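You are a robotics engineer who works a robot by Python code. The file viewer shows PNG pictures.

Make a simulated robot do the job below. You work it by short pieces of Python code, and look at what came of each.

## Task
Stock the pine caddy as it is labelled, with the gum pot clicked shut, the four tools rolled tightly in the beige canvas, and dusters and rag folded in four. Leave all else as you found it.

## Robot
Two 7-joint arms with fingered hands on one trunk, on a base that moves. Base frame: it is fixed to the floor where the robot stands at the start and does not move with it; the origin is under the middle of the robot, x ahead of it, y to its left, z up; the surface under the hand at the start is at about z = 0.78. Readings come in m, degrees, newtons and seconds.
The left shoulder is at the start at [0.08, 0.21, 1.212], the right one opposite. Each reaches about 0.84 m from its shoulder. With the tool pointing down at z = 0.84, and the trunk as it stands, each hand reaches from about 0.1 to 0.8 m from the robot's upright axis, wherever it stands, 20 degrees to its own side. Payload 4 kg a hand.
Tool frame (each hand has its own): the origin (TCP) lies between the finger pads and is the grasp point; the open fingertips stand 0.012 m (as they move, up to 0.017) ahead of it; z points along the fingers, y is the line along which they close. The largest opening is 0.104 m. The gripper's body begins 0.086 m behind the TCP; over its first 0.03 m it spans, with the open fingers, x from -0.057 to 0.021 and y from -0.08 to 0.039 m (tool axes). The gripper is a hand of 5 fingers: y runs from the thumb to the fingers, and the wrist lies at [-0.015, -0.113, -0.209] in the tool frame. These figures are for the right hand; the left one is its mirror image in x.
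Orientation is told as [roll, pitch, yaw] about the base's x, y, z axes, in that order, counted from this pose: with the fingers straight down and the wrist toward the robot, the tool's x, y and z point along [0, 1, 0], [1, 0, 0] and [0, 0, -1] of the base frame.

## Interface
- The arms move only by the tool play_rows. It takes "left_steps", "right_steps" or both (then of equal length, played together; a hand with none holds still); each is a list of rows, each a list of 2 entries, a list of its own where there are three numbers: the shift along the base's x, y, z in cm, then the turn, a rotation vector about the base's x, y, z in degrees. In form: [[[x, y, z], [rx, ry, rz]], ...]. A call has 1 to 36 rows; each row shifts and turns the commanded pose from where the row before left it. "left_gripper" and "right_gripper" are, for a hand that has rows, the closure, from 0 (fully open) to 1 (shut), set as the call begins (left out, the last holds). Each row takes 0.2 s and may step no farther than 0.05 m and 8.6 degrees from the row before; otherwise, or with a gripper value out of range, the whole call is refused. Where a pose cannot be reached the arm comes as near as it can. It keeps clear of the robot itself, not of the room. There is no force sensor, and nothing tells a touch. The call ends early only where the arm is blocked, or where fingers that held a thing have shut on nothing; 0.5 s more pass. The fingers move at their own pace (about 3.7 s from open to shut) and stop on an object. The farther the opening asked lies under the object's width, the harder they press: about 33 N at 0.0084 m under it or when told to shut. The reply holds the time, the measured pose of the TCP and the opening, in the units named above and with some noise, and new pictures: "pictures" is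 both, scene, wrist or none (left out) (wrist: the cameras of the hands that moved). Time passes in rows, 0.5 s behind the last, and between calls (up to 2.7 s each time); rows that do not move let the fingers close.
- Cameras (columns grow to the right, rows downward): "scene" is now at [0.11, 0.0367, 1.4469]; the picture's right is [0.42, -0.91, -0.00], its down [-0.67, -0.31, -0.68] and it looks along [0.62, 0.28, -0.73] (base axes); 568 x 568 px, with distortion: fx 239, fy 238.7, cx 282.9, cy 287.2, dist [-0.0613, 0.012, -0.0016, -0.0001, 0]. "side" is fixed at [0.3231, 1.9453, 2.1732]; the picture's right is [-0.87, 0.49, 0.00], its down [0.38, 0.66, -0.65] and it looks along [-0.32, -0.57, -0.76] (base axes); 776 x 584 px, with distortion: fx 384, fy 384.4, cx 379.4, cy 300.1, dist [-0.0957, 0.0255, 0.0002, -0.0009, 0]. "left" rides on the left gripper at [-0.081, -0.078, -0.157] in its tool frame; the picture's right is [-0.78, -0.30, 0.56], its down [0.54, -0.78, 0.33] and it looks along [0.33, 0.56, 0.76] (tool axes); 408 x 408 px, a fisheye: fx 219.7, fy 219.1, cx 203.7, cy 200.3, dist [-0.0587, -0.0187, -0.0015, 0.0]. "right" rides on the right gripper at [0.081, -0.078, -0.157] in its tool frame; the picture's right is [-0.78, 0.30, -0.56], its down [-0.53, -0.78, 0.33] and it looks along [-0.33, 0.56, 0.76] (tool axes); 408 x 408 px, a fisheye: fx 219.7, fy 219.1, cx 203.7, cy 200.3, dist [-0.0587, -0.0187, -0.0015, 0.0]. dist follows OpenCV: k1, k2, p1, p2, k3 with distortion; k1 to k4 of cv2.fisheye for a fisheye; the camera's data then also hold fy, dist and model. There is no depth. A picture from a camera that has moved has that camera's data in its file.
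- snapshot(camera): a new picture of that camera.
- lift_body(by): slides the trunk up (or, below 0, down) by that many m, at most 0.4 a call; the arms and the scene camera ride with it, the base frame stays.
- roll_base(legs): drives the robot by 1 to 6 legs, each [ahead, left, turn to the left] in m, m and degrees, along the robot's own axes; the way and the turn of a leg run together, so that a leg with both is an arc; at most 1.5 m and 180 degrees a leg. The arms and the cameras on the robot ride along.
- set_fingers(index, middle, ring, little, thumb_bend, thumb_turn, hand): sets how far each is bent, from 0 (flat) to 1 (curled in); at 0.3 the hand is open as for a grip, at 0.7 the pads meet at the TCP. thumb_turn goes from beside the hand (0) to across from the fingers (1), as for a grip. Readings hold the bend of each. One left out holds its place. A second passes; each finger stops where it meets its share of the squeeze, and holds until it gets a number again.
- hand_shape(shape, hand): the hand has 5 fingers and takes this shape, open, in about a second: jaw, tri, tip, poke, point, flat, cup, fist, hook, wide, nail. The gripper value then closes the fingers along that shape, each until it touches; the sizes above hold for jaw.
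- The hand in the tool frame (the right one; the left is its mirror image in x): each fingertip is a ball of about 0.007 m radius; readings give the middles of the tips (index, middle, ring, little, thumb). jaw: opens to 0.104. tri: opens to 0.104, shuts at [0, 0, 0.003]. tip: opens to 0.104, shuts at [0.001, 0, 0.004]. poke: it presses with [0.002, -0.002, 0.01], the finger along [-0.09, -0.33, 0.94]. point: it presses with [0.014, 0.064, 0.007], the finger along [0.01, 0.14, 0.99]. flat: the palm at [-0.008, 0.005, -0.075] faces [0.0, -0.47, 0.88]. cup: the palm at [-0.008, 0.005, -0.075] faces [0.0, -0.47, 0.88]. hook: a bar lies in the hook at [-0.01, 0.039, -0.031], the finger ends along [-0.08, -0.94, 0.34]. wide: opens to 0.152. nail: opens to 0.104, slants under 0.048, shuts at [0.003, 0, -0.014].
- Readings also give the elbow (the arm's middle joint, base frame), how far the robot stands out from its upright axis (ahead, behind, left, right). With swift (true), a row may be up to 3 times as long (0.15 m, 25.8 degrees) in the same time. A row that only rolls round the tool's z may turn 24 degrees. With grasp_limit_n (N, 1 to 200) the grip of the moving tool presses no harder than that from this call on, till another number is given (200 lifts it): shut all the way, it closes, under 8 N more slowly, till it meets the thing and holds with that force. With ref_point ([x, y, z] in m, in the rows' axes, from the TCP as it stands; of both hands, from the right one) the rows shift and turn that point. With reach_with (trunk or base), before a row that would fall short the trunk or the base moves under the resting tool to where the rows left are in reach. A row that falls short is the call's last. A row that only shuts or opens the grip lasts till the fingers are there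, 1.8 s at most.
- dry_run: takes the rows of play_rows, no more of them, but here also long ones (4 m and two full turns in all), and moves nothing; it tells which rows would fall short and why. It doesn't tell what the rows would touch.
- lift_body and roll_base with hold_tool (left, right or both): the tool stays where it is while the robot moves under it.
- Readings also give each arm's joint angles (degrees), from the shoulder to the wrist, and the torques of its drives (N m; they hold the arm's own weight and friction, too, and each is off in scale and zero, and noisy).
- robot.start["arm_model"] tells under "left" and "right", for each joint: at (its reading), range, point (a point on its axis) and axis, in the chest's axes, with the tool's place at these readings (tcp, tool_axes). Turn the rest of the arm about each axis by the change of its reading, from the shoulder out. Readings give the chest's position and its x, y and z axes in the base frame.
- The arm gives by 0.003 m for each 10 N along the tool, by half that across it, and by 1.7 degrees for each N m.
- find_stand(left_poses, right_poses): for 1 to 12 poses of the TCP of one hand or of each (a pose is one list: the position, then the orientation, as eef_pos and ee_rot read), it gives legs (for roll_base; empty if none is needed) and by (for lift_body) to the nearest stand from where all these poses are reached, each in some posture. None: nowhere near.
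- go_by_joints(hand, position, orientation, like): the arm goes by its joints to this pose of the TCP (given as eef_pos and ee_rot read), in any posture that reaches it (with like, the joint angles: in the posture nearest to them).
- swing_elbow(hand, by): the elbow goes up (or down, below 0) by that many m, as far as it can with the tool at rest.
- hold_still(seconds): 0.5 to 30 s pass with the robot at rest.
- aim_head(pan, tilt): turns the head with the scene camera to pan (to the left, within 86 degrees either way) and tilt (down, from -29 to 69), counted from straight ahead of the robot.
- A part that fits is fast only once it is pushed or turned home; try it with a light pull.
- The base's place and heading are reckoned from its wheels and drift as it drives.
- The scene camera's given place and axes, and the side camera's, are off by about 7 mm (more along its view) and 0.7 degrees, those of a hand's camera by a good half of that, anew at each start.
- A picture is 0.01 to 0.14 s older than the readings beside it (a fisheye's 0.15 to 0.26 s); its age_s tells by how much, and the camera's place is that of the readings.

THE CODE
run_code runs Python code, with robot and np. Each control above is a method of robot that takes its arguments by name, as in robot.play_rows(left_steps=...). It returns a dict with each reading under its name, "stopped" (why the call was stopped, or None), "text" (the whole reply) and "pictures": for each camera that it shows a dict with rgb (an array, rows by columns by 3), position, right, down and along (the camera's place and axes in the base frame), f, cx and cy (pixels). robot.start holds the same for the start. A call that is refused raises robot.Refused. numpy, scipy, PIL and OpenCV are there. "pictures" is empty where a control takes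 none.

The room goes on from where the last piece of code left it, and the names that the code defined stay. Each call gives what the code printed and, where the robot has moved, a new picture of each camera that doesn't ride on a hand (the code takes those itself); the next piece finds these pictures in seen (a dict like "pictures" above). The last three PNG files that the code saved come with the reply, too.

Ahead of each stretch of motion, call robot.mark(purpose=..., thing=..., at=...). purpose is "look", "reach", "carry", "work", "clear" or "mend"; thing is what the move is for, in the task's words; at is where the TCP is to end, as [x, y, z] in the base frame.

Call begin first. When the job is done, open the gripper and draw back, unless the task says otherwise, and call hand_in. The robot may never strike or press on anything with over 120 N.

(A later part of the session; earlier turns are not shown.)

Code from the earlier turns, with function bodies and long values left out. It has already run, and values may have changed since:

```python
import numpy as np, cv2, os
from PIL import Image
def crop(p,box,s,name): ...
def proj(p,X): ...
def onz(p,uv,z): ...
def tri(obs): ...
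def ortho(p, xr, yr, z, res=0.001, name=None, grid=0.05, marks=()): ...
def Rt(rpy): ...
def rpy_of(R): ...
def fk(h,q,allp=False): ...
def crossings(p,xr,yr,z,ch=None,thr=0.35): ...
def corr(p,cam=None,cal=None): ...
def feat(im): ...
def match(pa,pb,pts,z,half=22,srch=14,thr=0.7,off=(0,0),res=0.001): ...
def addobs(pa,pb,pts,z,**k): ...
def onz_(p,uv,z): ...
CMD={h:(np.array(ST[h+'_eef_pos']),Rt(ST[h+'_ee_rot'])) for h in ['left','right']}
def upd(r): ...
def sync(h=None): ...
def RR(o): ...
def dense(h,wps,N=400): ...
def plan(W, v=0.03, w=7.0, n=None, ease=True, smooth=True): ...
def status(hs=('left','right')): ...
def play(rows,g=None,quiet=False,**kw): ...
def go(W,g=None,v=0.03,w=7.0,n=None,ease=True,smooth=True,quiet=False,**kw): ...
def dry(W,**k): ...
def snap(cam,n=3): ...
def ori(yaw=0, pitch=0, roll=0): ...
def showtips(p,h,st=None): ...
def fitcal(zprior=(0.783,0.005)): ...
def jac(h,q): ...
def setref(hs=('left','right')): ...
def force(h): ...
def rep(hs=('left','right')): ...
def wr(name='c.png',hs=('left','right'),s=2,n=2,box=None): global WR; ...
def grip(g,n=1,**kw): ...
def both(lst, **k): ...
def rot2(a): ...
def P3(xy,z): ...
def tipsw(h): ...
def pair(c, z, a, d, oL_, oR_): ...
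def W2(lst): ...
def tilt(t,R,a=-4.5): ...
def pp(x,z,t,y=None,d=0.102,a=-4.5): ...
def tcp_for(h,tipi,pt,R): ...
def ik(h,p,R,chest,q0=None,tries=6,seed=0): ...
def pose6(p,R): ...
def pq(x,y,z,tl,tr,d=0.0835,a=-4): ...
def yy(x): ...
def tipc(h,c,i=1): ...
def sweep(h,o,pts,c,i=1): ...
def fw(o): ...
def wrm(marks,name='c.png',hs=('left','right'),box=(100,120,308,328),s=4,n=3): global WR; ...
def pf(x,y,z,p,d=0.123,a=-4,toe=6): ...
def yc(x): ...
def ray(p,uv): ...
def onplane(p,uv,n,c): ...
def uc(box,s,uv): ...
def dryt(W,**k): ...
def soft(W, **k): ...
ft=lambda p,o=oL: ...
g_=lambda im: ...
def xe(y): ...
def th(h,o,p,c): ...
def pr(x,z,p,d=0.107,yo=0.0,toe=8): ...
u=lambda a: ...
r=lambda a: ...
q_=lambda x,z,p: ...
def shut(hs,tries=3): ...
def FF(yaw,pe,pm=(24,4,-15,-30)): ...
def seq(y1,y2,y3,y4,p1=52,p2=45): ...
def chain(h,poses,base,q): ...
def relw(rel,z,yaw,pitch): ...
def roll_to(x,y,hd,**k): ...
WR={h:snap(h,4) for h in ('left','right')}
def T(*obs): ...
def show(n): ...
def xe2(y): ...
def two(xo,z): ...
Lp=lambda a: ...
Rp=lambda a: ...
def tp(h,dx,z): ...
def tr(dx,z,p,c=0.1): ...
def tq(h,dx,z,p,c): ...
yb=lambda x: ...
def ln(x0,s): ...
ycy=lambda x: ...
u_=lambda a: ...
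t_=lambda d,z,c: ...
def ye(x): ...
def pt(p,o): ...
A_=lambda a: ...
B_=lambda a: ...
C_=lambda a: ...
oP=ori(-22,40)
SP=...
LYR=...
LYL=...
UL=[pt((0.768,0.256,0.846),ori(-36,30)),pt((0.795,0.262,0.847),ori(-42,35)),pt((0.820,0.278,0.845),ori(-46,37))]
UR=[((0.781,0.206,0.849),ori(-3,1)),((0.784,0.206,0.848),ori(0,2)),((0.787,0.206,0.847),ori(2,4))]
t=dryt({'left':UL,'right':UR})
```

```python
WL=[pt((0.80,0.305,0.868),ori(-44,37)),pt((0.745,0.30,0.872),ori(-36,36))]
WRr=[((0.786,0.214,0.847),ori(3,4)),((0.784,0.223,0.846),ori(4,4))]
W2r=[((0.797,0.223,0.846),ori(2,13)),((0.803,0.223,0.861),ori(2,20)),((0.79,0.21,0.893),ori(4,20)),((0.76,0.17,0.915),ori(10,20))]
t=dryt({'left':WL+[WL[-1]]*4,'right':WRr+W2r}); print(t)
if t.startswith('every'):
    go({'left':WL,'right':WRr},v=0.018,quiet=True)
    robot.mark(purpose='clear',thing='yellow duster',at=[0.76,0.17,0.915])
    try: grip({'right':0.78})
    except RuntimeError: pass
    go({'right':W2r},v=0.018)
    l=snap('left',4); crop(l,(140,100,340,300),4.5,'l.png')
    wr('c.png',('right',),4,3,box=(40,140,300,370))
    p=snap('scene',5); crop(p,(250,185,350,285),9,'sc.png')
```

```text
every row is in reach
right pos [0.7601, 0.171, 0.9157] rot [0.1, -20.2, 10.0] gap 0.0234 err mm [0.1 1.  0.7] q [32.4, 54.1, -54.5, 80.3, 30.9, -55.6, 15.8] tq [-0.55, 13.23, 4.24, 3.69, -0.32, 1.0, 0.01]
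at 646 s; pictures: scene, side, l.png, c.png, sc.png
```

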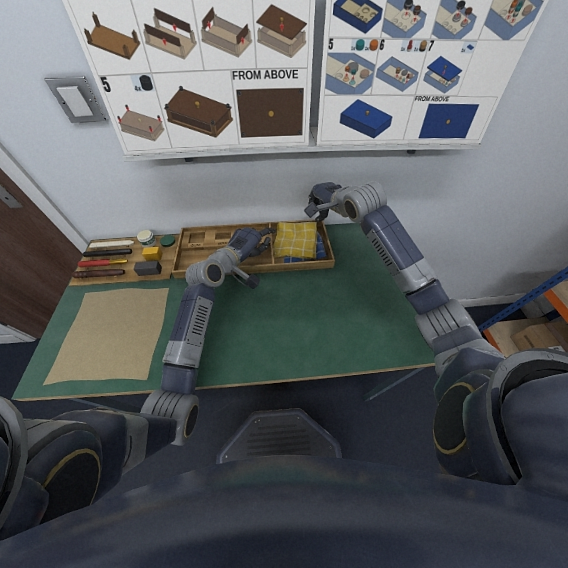

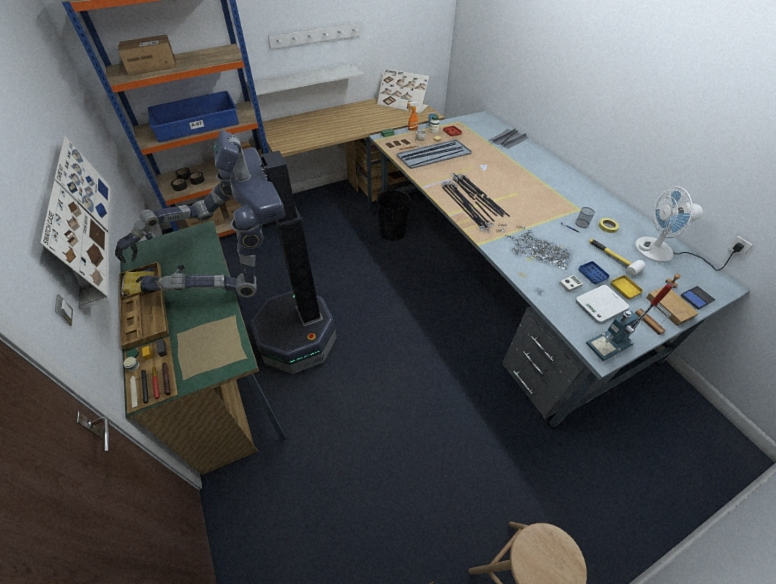

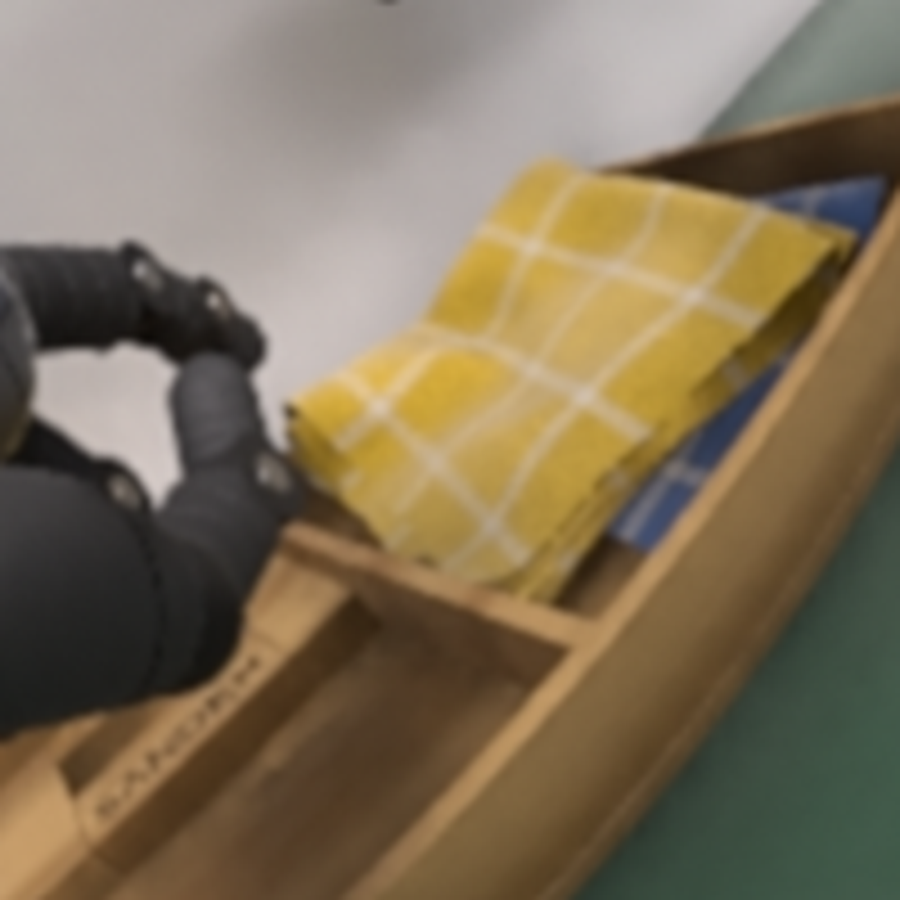

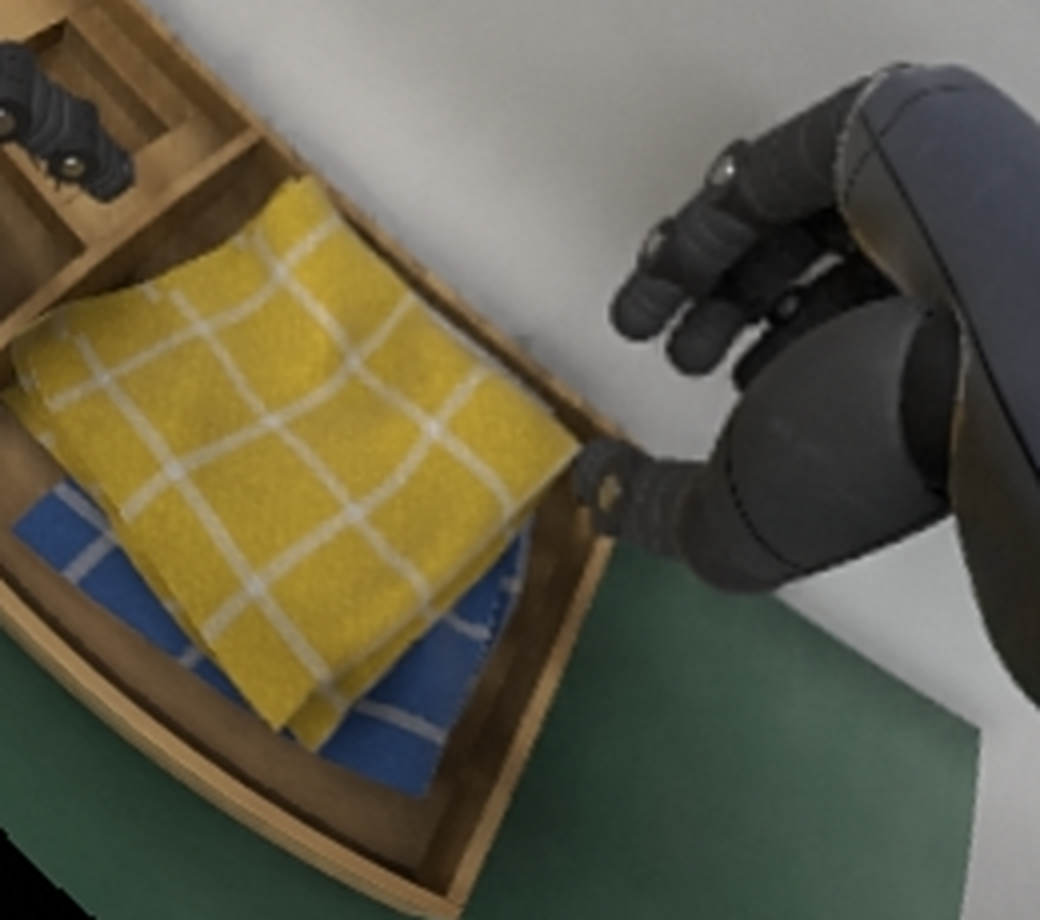

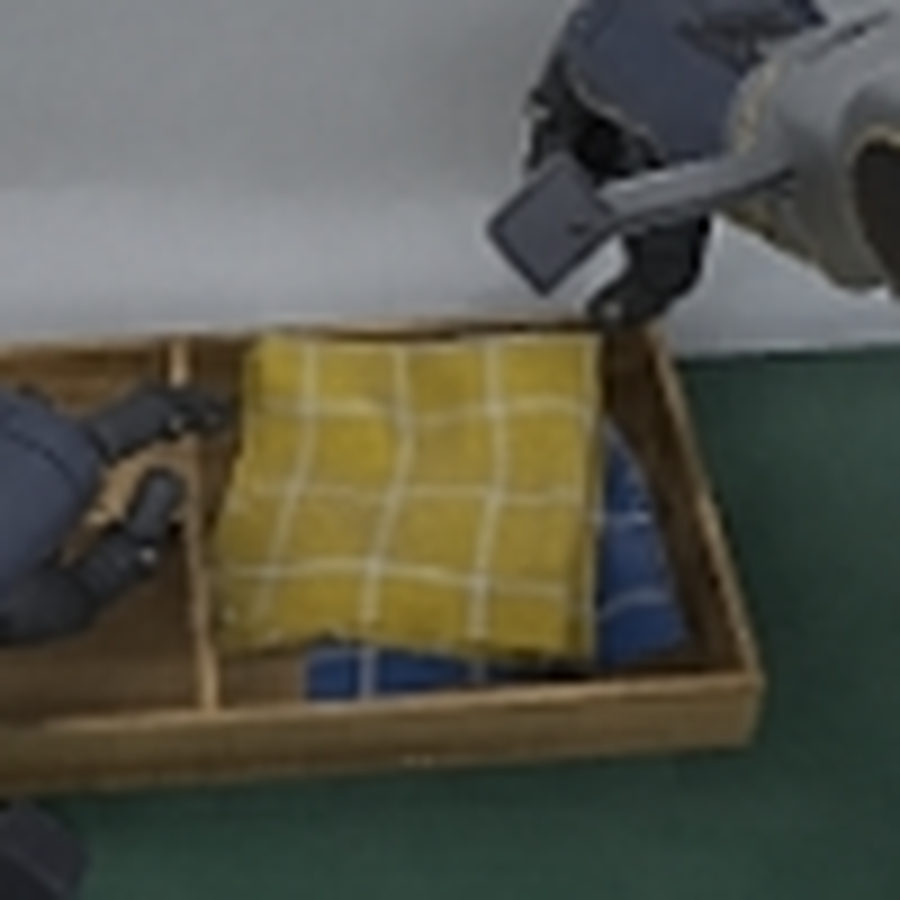

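```python
w=WR['right']; A_=lambda a:(l,uc((140,100),4.5,a)); B_=lambda a:(p,uc((250,185),9,a)); C_=lambda a:(w,uc((40,140),4,a))
for nm,obs in {'FR':[A_((548,160)),B_((600,335)),C_((580,445))],'FL':[A_((290,408)),B_((265,332)),C_((305,175))],'NR':[A_((835,245)),B_((570,655)),C_((278,728))],'x1':[A_((535,248)),B_((497,408)),C_((435,430))],'x2':[A_((380,410)),B_((308,412)),C_((285,270))],'x3':[A_((585,398)),B_((375,566)),C_((175,470))],'x4':[A_((697,296)),B_((485,578)),C_((260,585))]}.items():
    print(nm,tri(obs))
```

```text
FR (array([0.8117, 0.1491, 0.8352]), [array([-0.4, -0.1]), array([0. , 0.5]), array([ 0.6, -0.4])])
FL (array([0.8331, 0.275 , 0.8312]), [array([-0.9, -0.4]), array([-0.3,  0.6]), array([1.2, 0.5])])
NR (array([0.6824, 0.1858, 0.8044]), [array([ 1. , -0.7]), array([-0.4,  0.2]), array([ 0.7, -0.8])])
x1 (array([0.7899, 0.1917, 0.8234]), [array([-0.1, -0.2]), array([0.1, 0.4]), array([ 0.3, -0.8])])
x2 (array([0.8066, 0.2611, 0.8165]), [array([0.4, 0. ]), array([-0. , -0.2]), array([-0.2, -0. ])])
x3 (array([0.7281, 0.2478, 0.8092]), [array([ 0.3, -0.8]), array([-0.2,  0.4]), array([ 0.5, -0.9])])
x4 (array([0.7155, 0.2099, 0.8101]), [array([-0.3, -0.9]), array([-0.1,  0.6]), array([ 0.8, -0.8])])
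at 646 s; pictures: none, as the robot has not moved
```

```python
W={'left':[((0.66,0.43,0.89),ori(-25,28)),((0.60,0.56,0.93),ori(-6,14))],'right':[((0.69,0.17,0.925),ori(5,16)),((0.63,0.20,0.93),ori(-2,12))]}
t=dryt(W); print(t)
if t.startswith('every'):
    robot.mark(purpose='clear',thing='yellow duster',at=[0.63,0.20,0.93])
    go(W,g={'right':0.45},v=0.035)
    robot.mark(purpose='reach',thing='sander',at=[0.715,0.695,0.80])
    upd(robot.hand_shape(shape='jaw',hand='left'))
    roll_to(0.12,0.62,-3.5); status()
    wr('c.png',s=2.2,n=4)
    p=snap('scene',6); crop(p,(150,170,400,330),5,'sc.png')
```

```text
every row is in reach
left pos [0.6001, 0.5616, 0.9293] rot [0.0, -14.1, -6.2] gap 0.0961 err mm [ 0.1  1.6 -0.7] q [5.3, 22.8, 3.4, 120.7, 8.1, -92.9, -7.9] tq [-0.42, 8.49, -0.14, 4.14, 0.12, 1.02, -0.01]
right pos [0.6302, 0.2012, 0.9304] rot [0.1, -12.1, -2.2] gap 0.0562 err mm [0.2 1.2 0.4] q [33.7, 48.4, -59.0, 108.2, 16.8, -88.0, 38.2] tq [-0.29, 10.52, 3.58, 3.22, -0.56, 0.76, -0.09]
None [0.1185, 0.623, -3.3]
left pos [0.6299, 0.815, 0.9297] rot [0.0, -14.1, -6.3] gap 0.0986 err mm [0. 0. 0.] q [5.3, 22.9, 3.3, 120.8, 8.0, -93.0, -7.8] tq [-0.24, 7.61, 0.2, 4.11, 0.23, 1.15, -0.03]
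right pos [0.6597, 0.4552, 0.9307] rot [0.0, -12.1, -2.2] gap 0.0562 err mm [0. 0. 0.] q [33.7, 48.5, -59.0, 108.2, 16.8, -88.0, 38.1] tq [-0.06, 10.32, 3.37, 3.09, -0.73, 0.78, -0.07]
at 652 s; pictures: scene, side, c.png, sc.png
```

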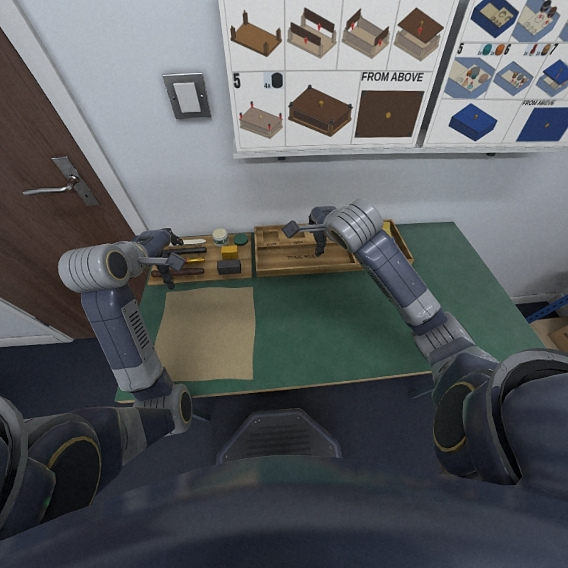

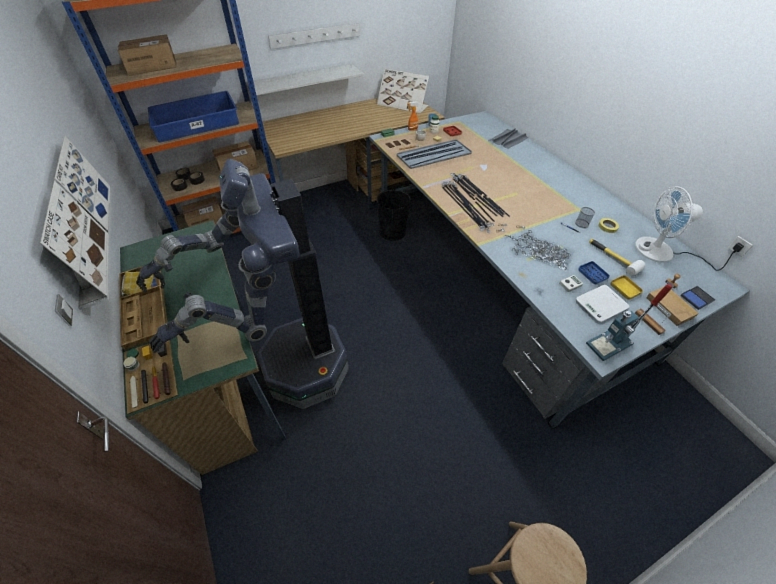

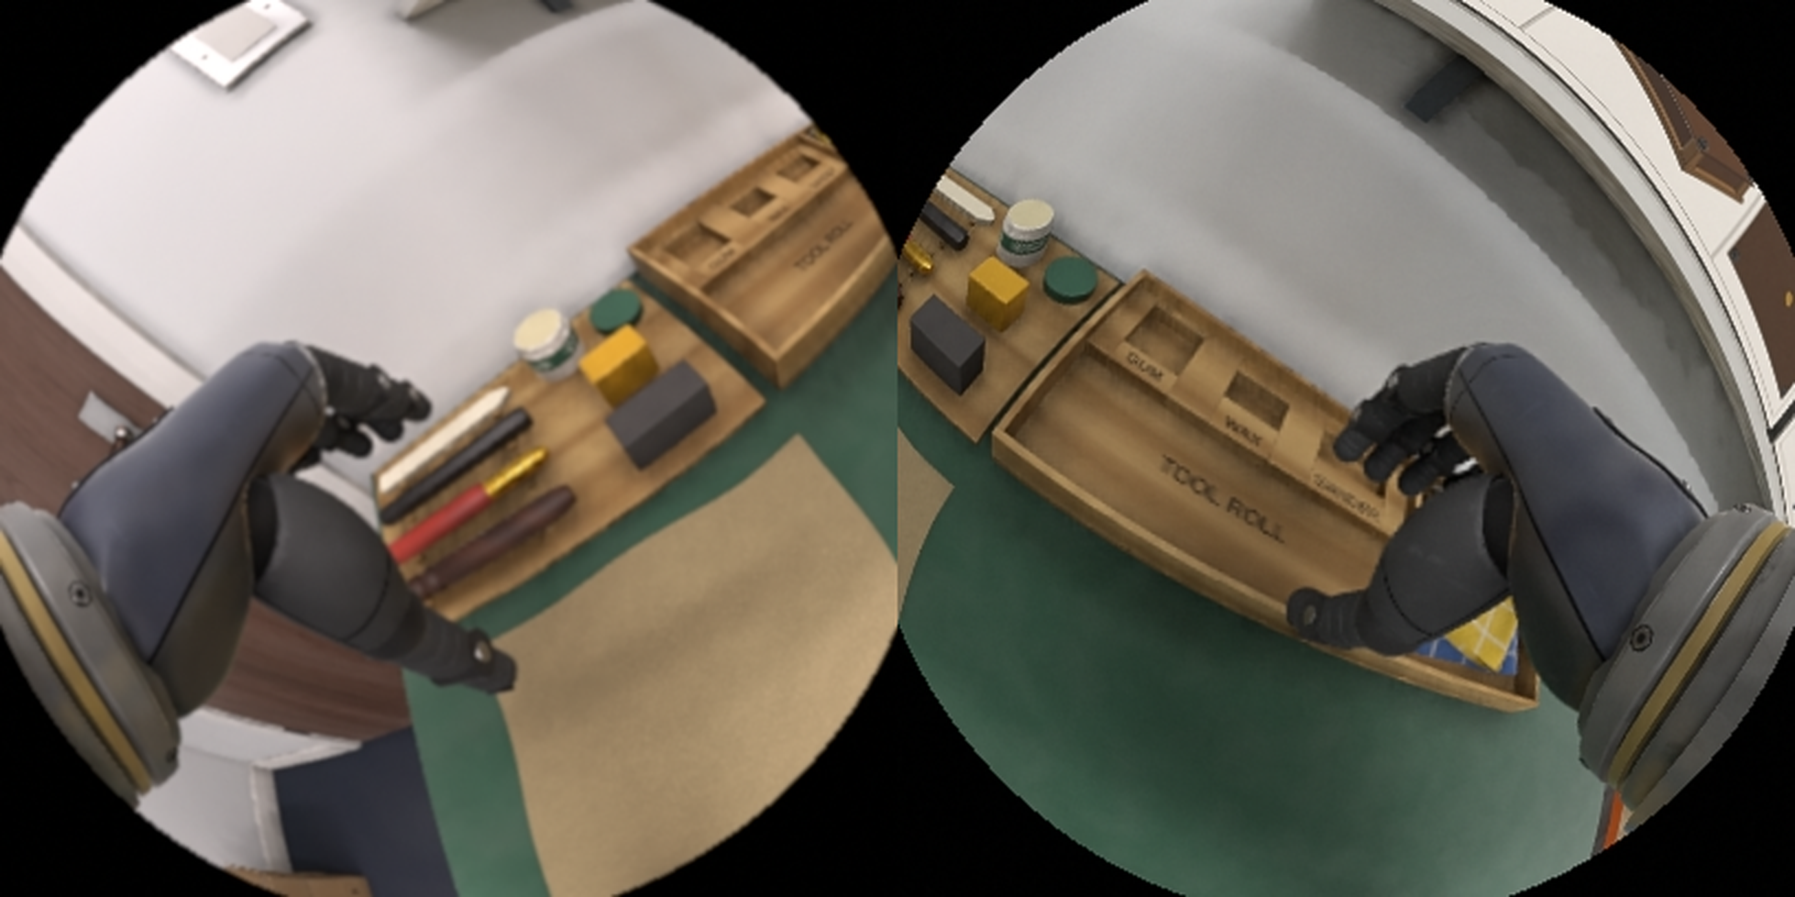

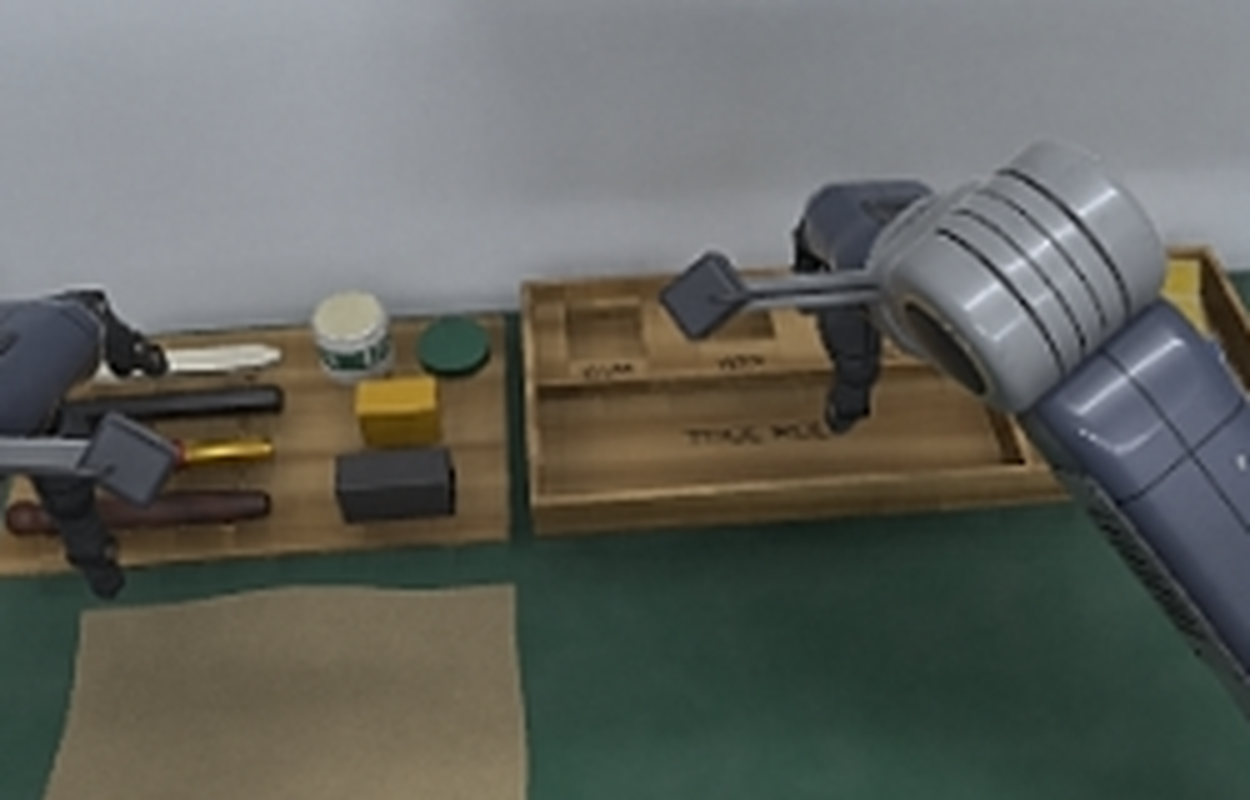

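```python
VL=snap('left',10); VR=snap('right',10)
bL=(220,115,360,230); bR=(0,80,110,205)
crop(VL,bL,8,'l.png'); crop(VR,bR,8,'r.png')
crop(VR,(75,110,250,250),6,'c.png')
```

```text
at 652 s; pictures: l.png, r.png, c.png
```

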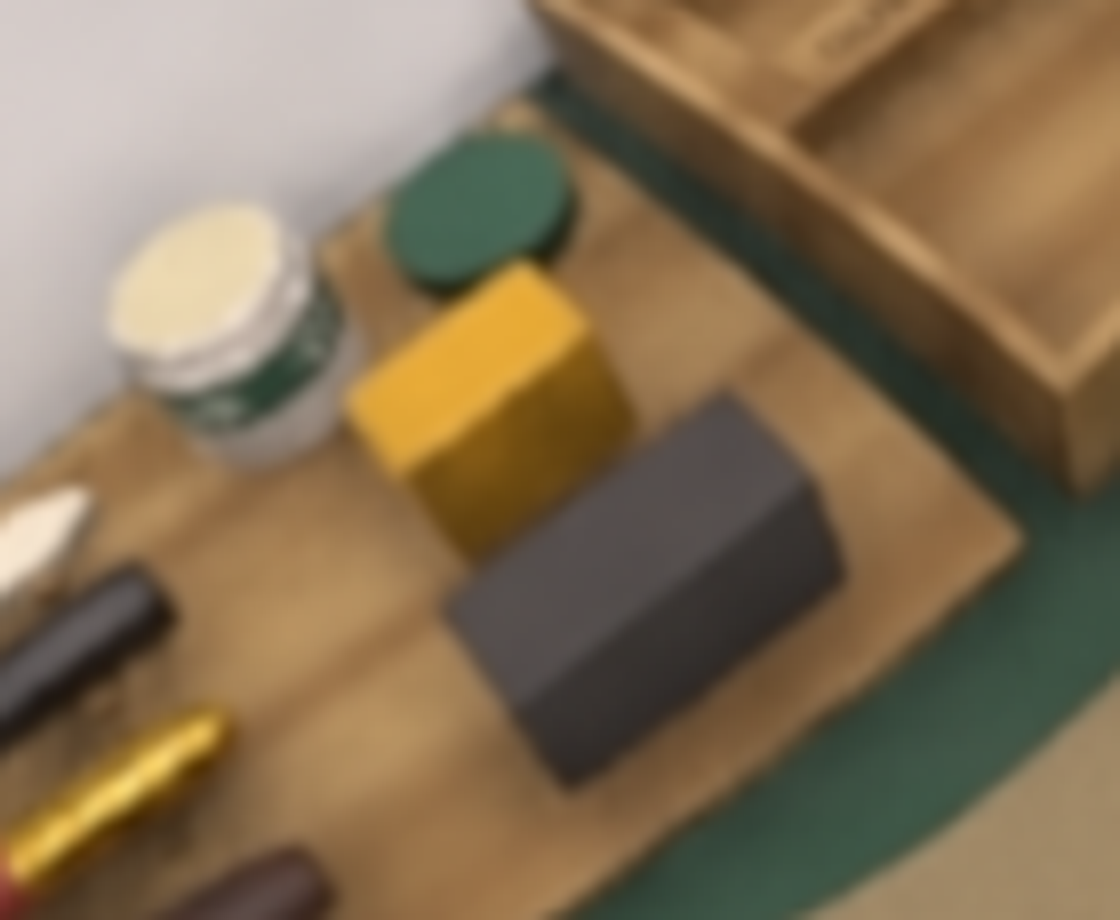

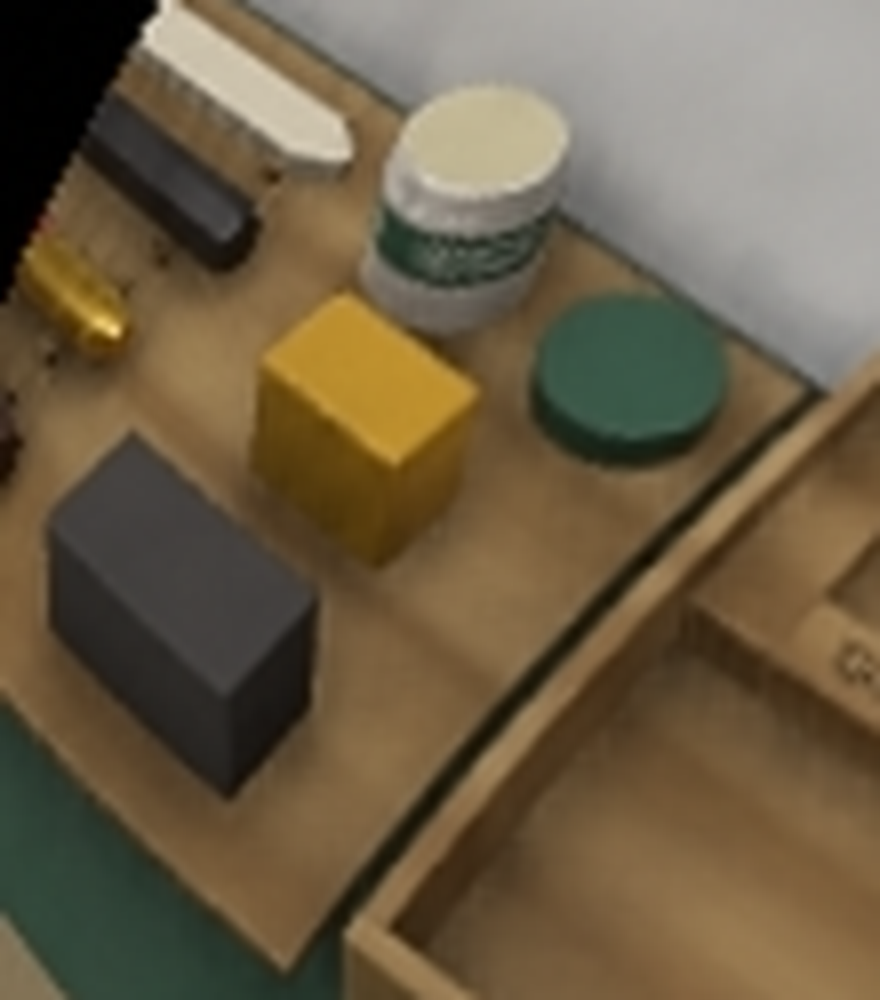

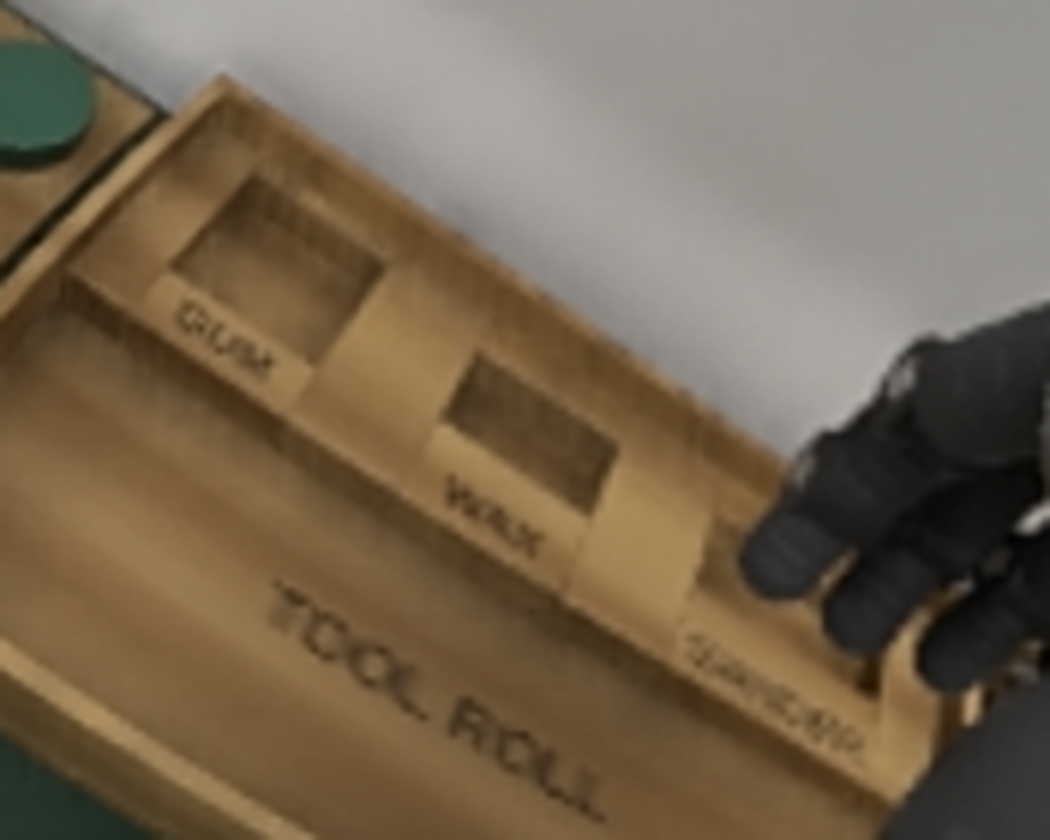

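```python
A_=lambda a:(VL,uc(bL,8,a)); B_=lambda a:(VR,uc(bR,8,a)); C_=lambda a:(VR,uc((75,110),6,a))
M={}
for nm,a,b in [('s FL',(440,605),(132,430)),('s FR',(727,388),(320,595)),('s NR',(812,480),(228,695)),('s NL',(517,708),(48,522)),('s NLb',(568,792),(52,628)),('s NRb',(848,578),(228,802)),
               ('w FL',(348,400),(343,293)),('w FR',(524,258),(482,392)),('w NR',(587,325),(393,465)),('w NL',(400,477),(260,362)),('w NRb',(637,428),(377,568)),
               ('pot top',(195,280),(485,141)),('lid top',(478,207),(628,367)),('tray NR',(1025,538),(287,972)),('caddy NL top',(1065,395),(348,928))]:
    X,e=tri([A_(a),B_(b)]); M[nm]=X; print(nm,X,e)
crop(VL,(280,55,400,150),9,'l.png')
```

```text
s FL [0.7201 0.7373 0.8228] [array([0.3, 0.2]), array([ 0.1, -0.3])]
s FR [0.7181 0.6698 0.8219] [array([0.1, 0.1]), array([ 0. , -0.1])]
s NR [0.6908 0.6715 0.8204] [array([0., 0.]), array([ 0., -0.])]
s NL [0.6926 0.7378 0.821 ] [array([0.2, 0.1]), array([ 0.1, -0.2])]
s NLb [0.6929 0.7383 0.7904] [array([0.4, 0.4]), array([ 0.2, -0.5])]
s NRb [0.69   0.6712 0.7906] [array([0.3, 0.3]), array([ 0.1, -0.4])]
w FL [0.7802 0.725  0.8221] [array([0.1, 0.1]), array([ 0.1, -0.1])]
w FR [0.7795 0.6769 0.8225] [array([0.2, 0.2]), array([ 0.1, -0.3])]
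w NR [0.752  0.6792 0.8225] [array([0.5, 0.4]), array([ 0.2, -0.6])]
w NL [0.7547 0.7274 0.8201] [array([0.3, 0.3]), array([ 0.2, -0.4])]
w NRb [0.7525 0.6798 0.7912] [array([0.2, 0.2]), array([ 0.1, -0.2])]
pot top [0.8367 0.7325 0.8288] [array([0.2, 0.2]), array([ 0.1, -0.3])]
lid top [0.8315 0.6671 0.799 ] [array([0.1, 0.1]), array([ 0.1, -0.1])]
tray NR [0.6711 0.6392 0.7889] [array([0.3, 0.3]), array([ 0.1, -0.4])]
caddy NL top [0.6709 0.6239 0.817 ] [array([-0.4, -0.3]), array([-0.2,  0.5])]
at 652 s; pictures: l.png
```

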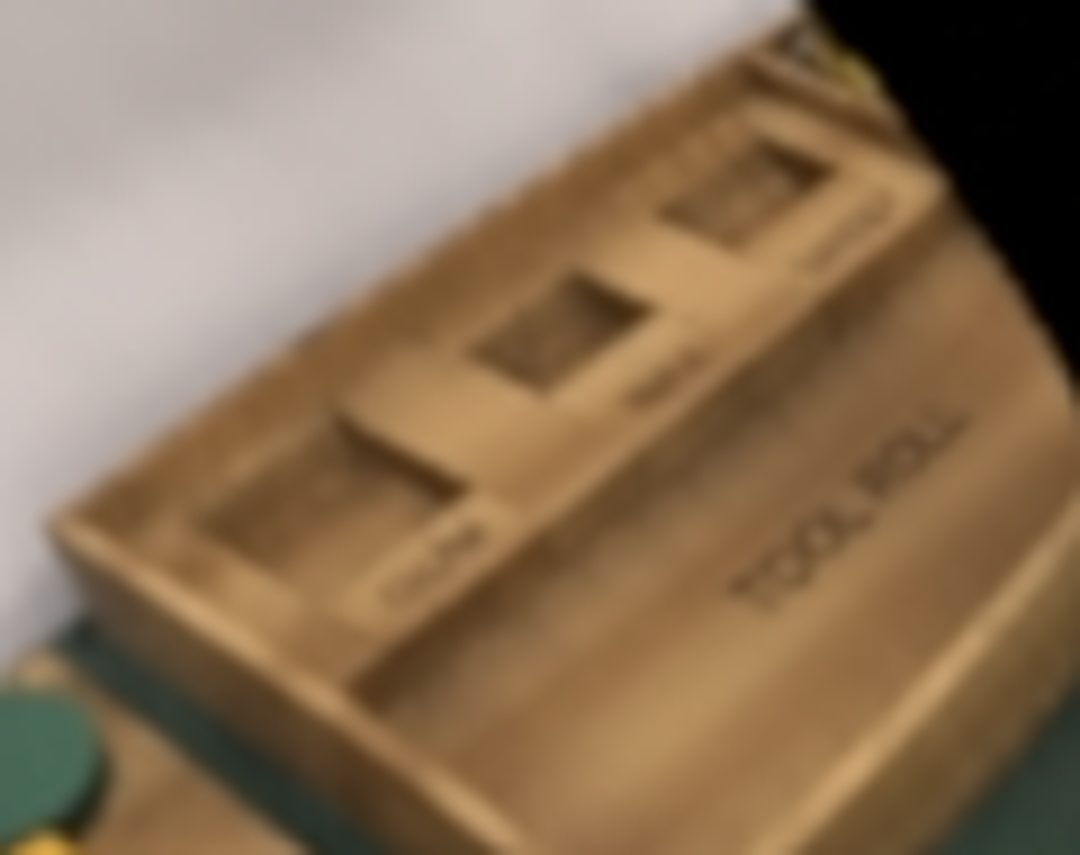

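```python
D_=lambda a:(VL,uc((280,55),9,a))
for nm,a,b in [('g FL',(195,520),(255,172)),('g FR',(338,412),(388,263)),('g NR',(470,490),(313,368)),('w FL',(468,352),(477,347)),('w FR',(578,270),(622,445)),('w NR',(655,308),(587,518)),('w NL',(545,392),(440,420)),('s FL',(655,207),(715,512)),('s NL',(738,250),(695,588)),('s NR',(838,165),(878,698)),('block NL',(347,688),(68,275)),('caddy FL',(48,522),(222,73))]:
    X,e=tri([D_(a),C_(b)]); M['p'+nm]=X; print(nm,X,e, onz(VR,C_(b)[1],0.799))
print('gum NL',onz(VR,C_((170,267))[1],0.799),'sander FR',onz(VL,D_((762,135))[1],0.799))
Image.fromarray(np.hstack([ortho(VL,(0.80,0.87),(0.70,0.77),0.8288,0.00015,grid=0.01),ortho(VR,(0.80,0.87),(0.70,0.77),0.8288,0.00015,grid=0.01),ortho(VL,(0.795,0.865),(0.63,0.70),0.799,0.00015,grid=0.01),ortho(VR,(0.795,0.865),(0.63,0.70),0.799,0.00015,grid=0.01)])).save('a.png')
ortho(VR,(0.64,0.90),(0.30,0.64),0.799,0.0003,name='b.png',grid=0.02)
```

```text
g FL [0.8505 0.5881 0.8057] [array([-0.2, -0.1]), array([-0.1,  0.2])] [[0.8587 0.5895 0.799 ]]
g FR [0.8499 0.5375 0.8049] [array([-0., -0.]), array([-0.,  0.])] [[0.8566 0.5374 0.799 ]]
g NR [0.8014 0.5399 0.8022] [array([0.4, 0.4]), array([ 0.2, -0.6])] [[0.803  0.5397 0.799 ]]
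w FL [0.8351 0.5014 0.808 ] [array([-0.4, -0.3]), array([-0.2,  0.6])] [[0.8465 0.5001 0.799 ]]
w FR [0.84   0.4466 0.8026] [array([-0.2, -0.2]), array([-0.1,  0.3])] [[0.8447 0.4453 0.799 ]]
w NR [0.8089 0.4494 0.802 ] [array([0.4, 0.4]), array([ 0.2, -0.6])] [[0.8101 0.4484 0.799 ]]
w NL [0.8078 0.5013 0.8048] [array([0.3, 0.3]), array([ 0.2, -0.5])] [[0.8122 0.5003 0.799 ]]
s FL [0.8301 0.4139 0.8101] [array([0., 0.]), array([ 0. , -0.1])] [[0.8419 0.4085 0.799 ]]
s NL [0.803  0.412  0.8055] [array([0.1, 0.1]), array([ 0. , -0.1])] [[0.8089 0.4088 0.799 ]]
s NR [0.8052 0.3393 0.8036] [array([0., 0.]), array([ 0. , -0.1])] [[0.8094 0.3359 0.799 ]]
block NL [0.7712 0.6098 0.8122] [array([-0.3, -0.2]), array([-0.1,  0.4])] [[0.7832 0.6135 0.799 ]]
caddy FL [0.8664 0.6159 0.8181] [array([-0.1, -0.1]), array([-0.1,  0.1])] [[0.8908 0.6218 0.799 ]]
gum NL [[0.806  0.5911 0.799 ]] sander FR [[0.841 0.333 0.799]]
at 652 s; pictures: a.png, b.png
```

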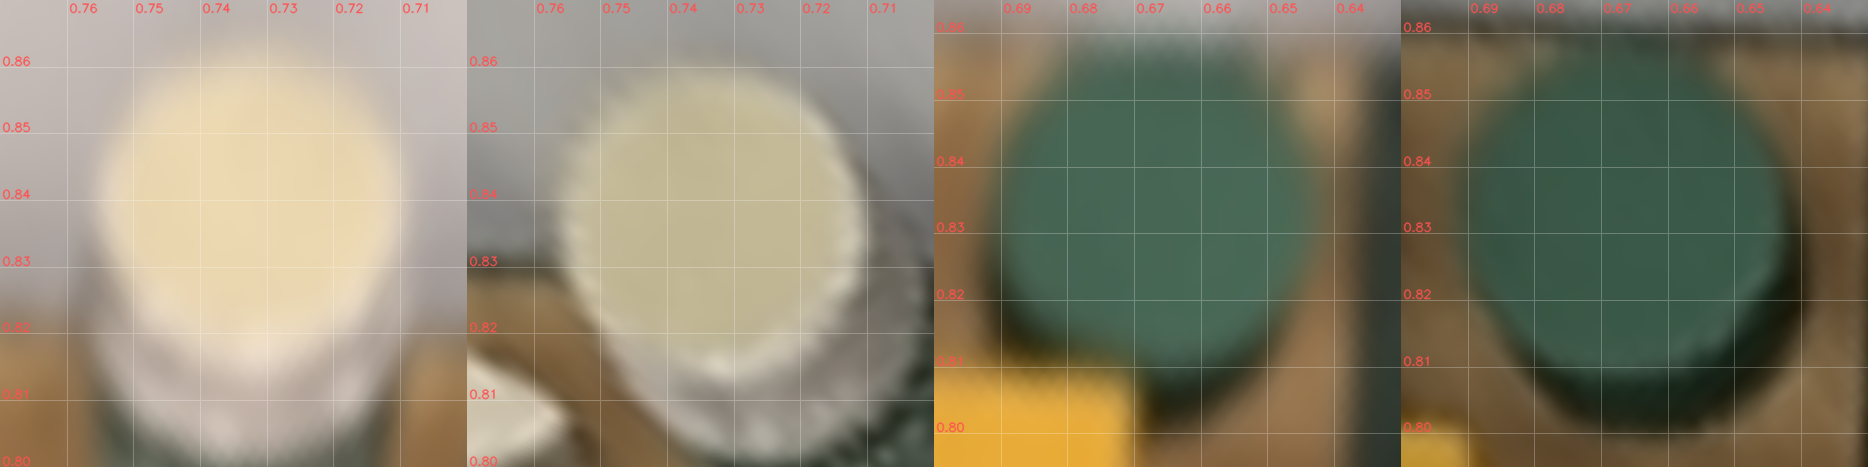

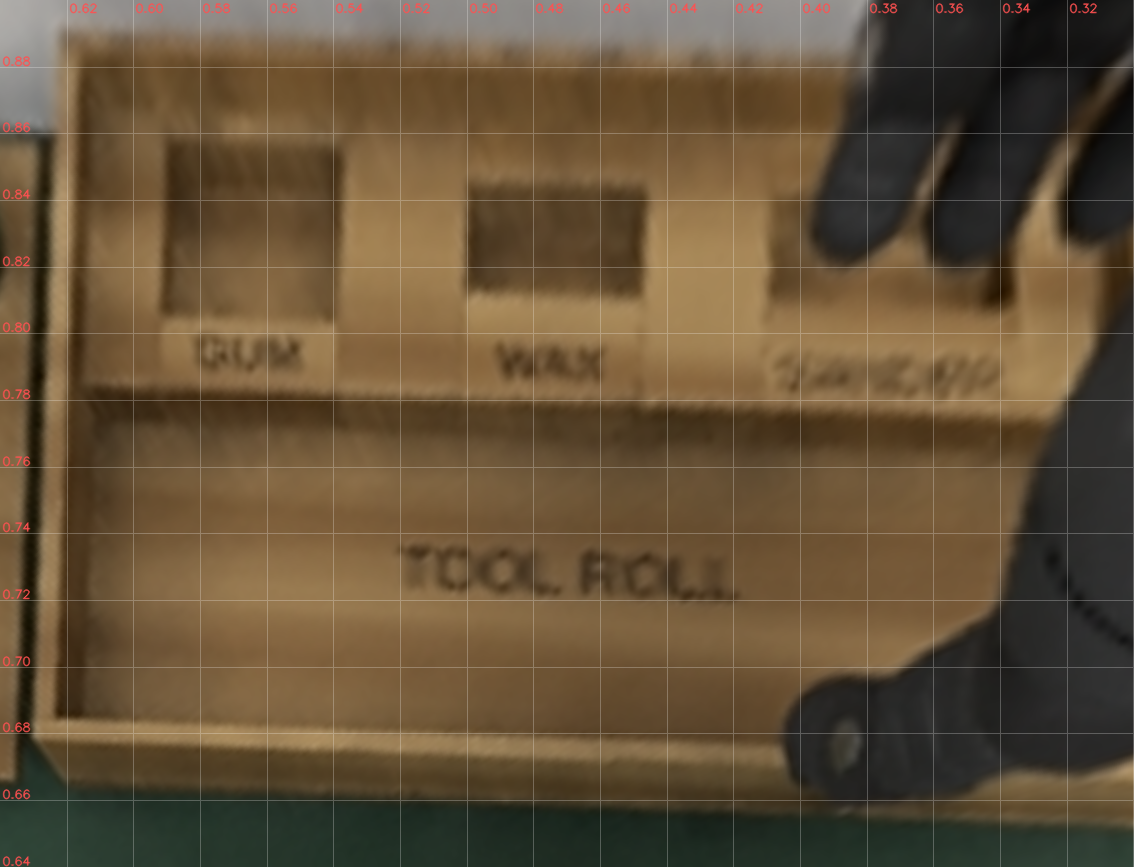

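```python
crop(VL,(60,0,290,70),6,'l.png')
SC=snap('scene',10); crop(SC,(150,60,330,180),7,'sc.png')
ortho(SC,(0.6,0.95),(-0.2,1.0),0.781,0.0008,name='a.png',grid=0.05)
```

```text
at 652 s; pictures: l.png, sc.png, a.png
```

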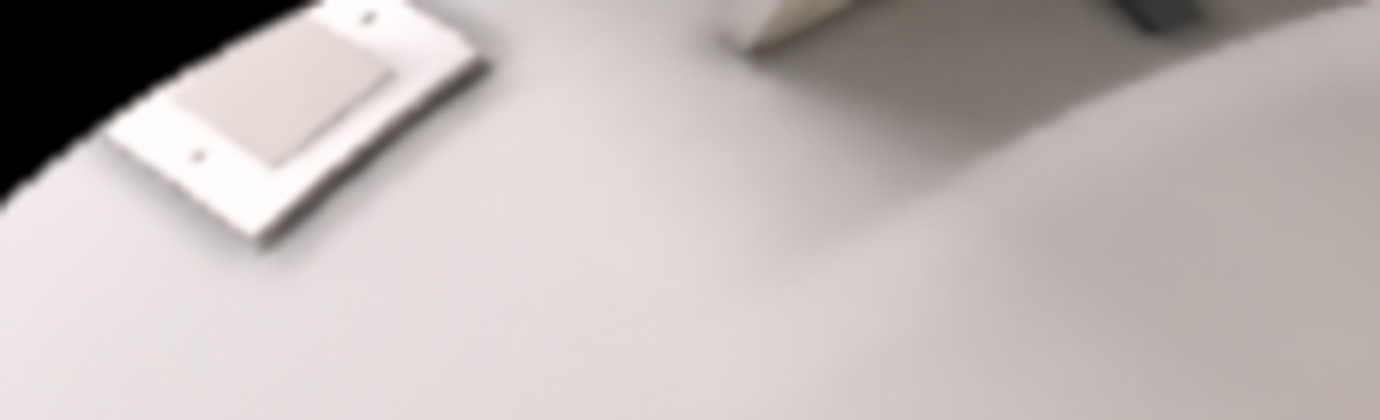

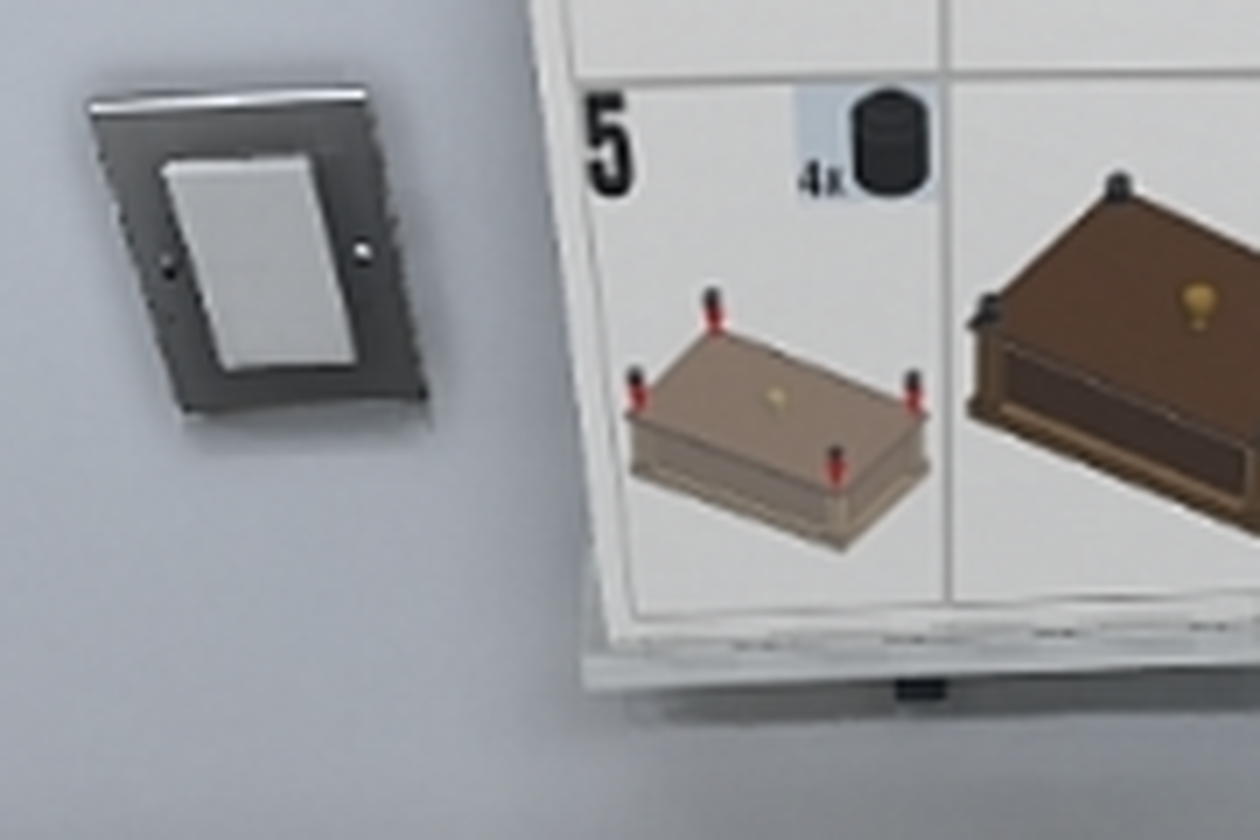

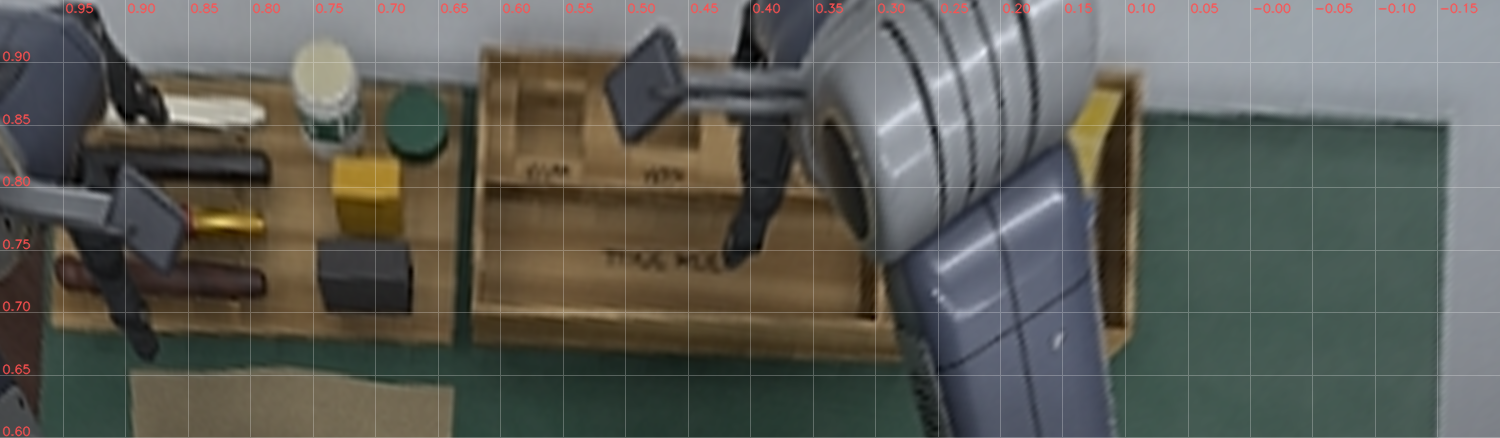

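```python
E_=lambda a:(VL,uc((60,0),6,a)); F_=lambda a:(SC,uc((150,60),7,a))
for nm,a,b in [('screw L',(198,155),(168,265)),('screw R',(370,18),(362,252)),('plate BL',(258,240),(185,412)),('plate BR',(485,58),(428,398)),('bracket low',(1175,28),(920,700))]:
    print(nm,tri([E_(a),F_(b)]))
print('table back edge',onz(SC,[proj(SC,np.array([0.862,0.08,0.781]))],0.781))
sd=snap('side',8); crop(sd,(100,330,190,430),10,'sd.png')
print(onz(VR,[B_((825,392))[1],B_((560,208))[1]],0.781))
```

```text
screw L (array([0.8839, 0.7616, 1.193 ]), [array([ 0.3, -0.2]), array([-0.3, -0.1])])
screw R (array([0.8839, 0.6997, 1.1932]), [array([ 0., -0.]), array([-0., -0.])])
plate BL (array([0.8863, 0.7707, 1.1506]), [array([ 0.5, -0.3]), array([-0.4, -0.1])])
plate BR (array([0.8857, 0.689 , 1.1504]), [array([ 0.6, -0.2]), array([-0.4, -0.2])])
bracket low (array([0.8763, 0.5211, 1.0402]), [array([0.9, 0.2]), array([-0.4, -0.5])])
table back edge [[0.862 0.08  0.781]]
[[0.8802 0.6305 0.781 ]
 [0.8854 0.7309 0.781 ]]
at 652 s; pictures: sd.png
```

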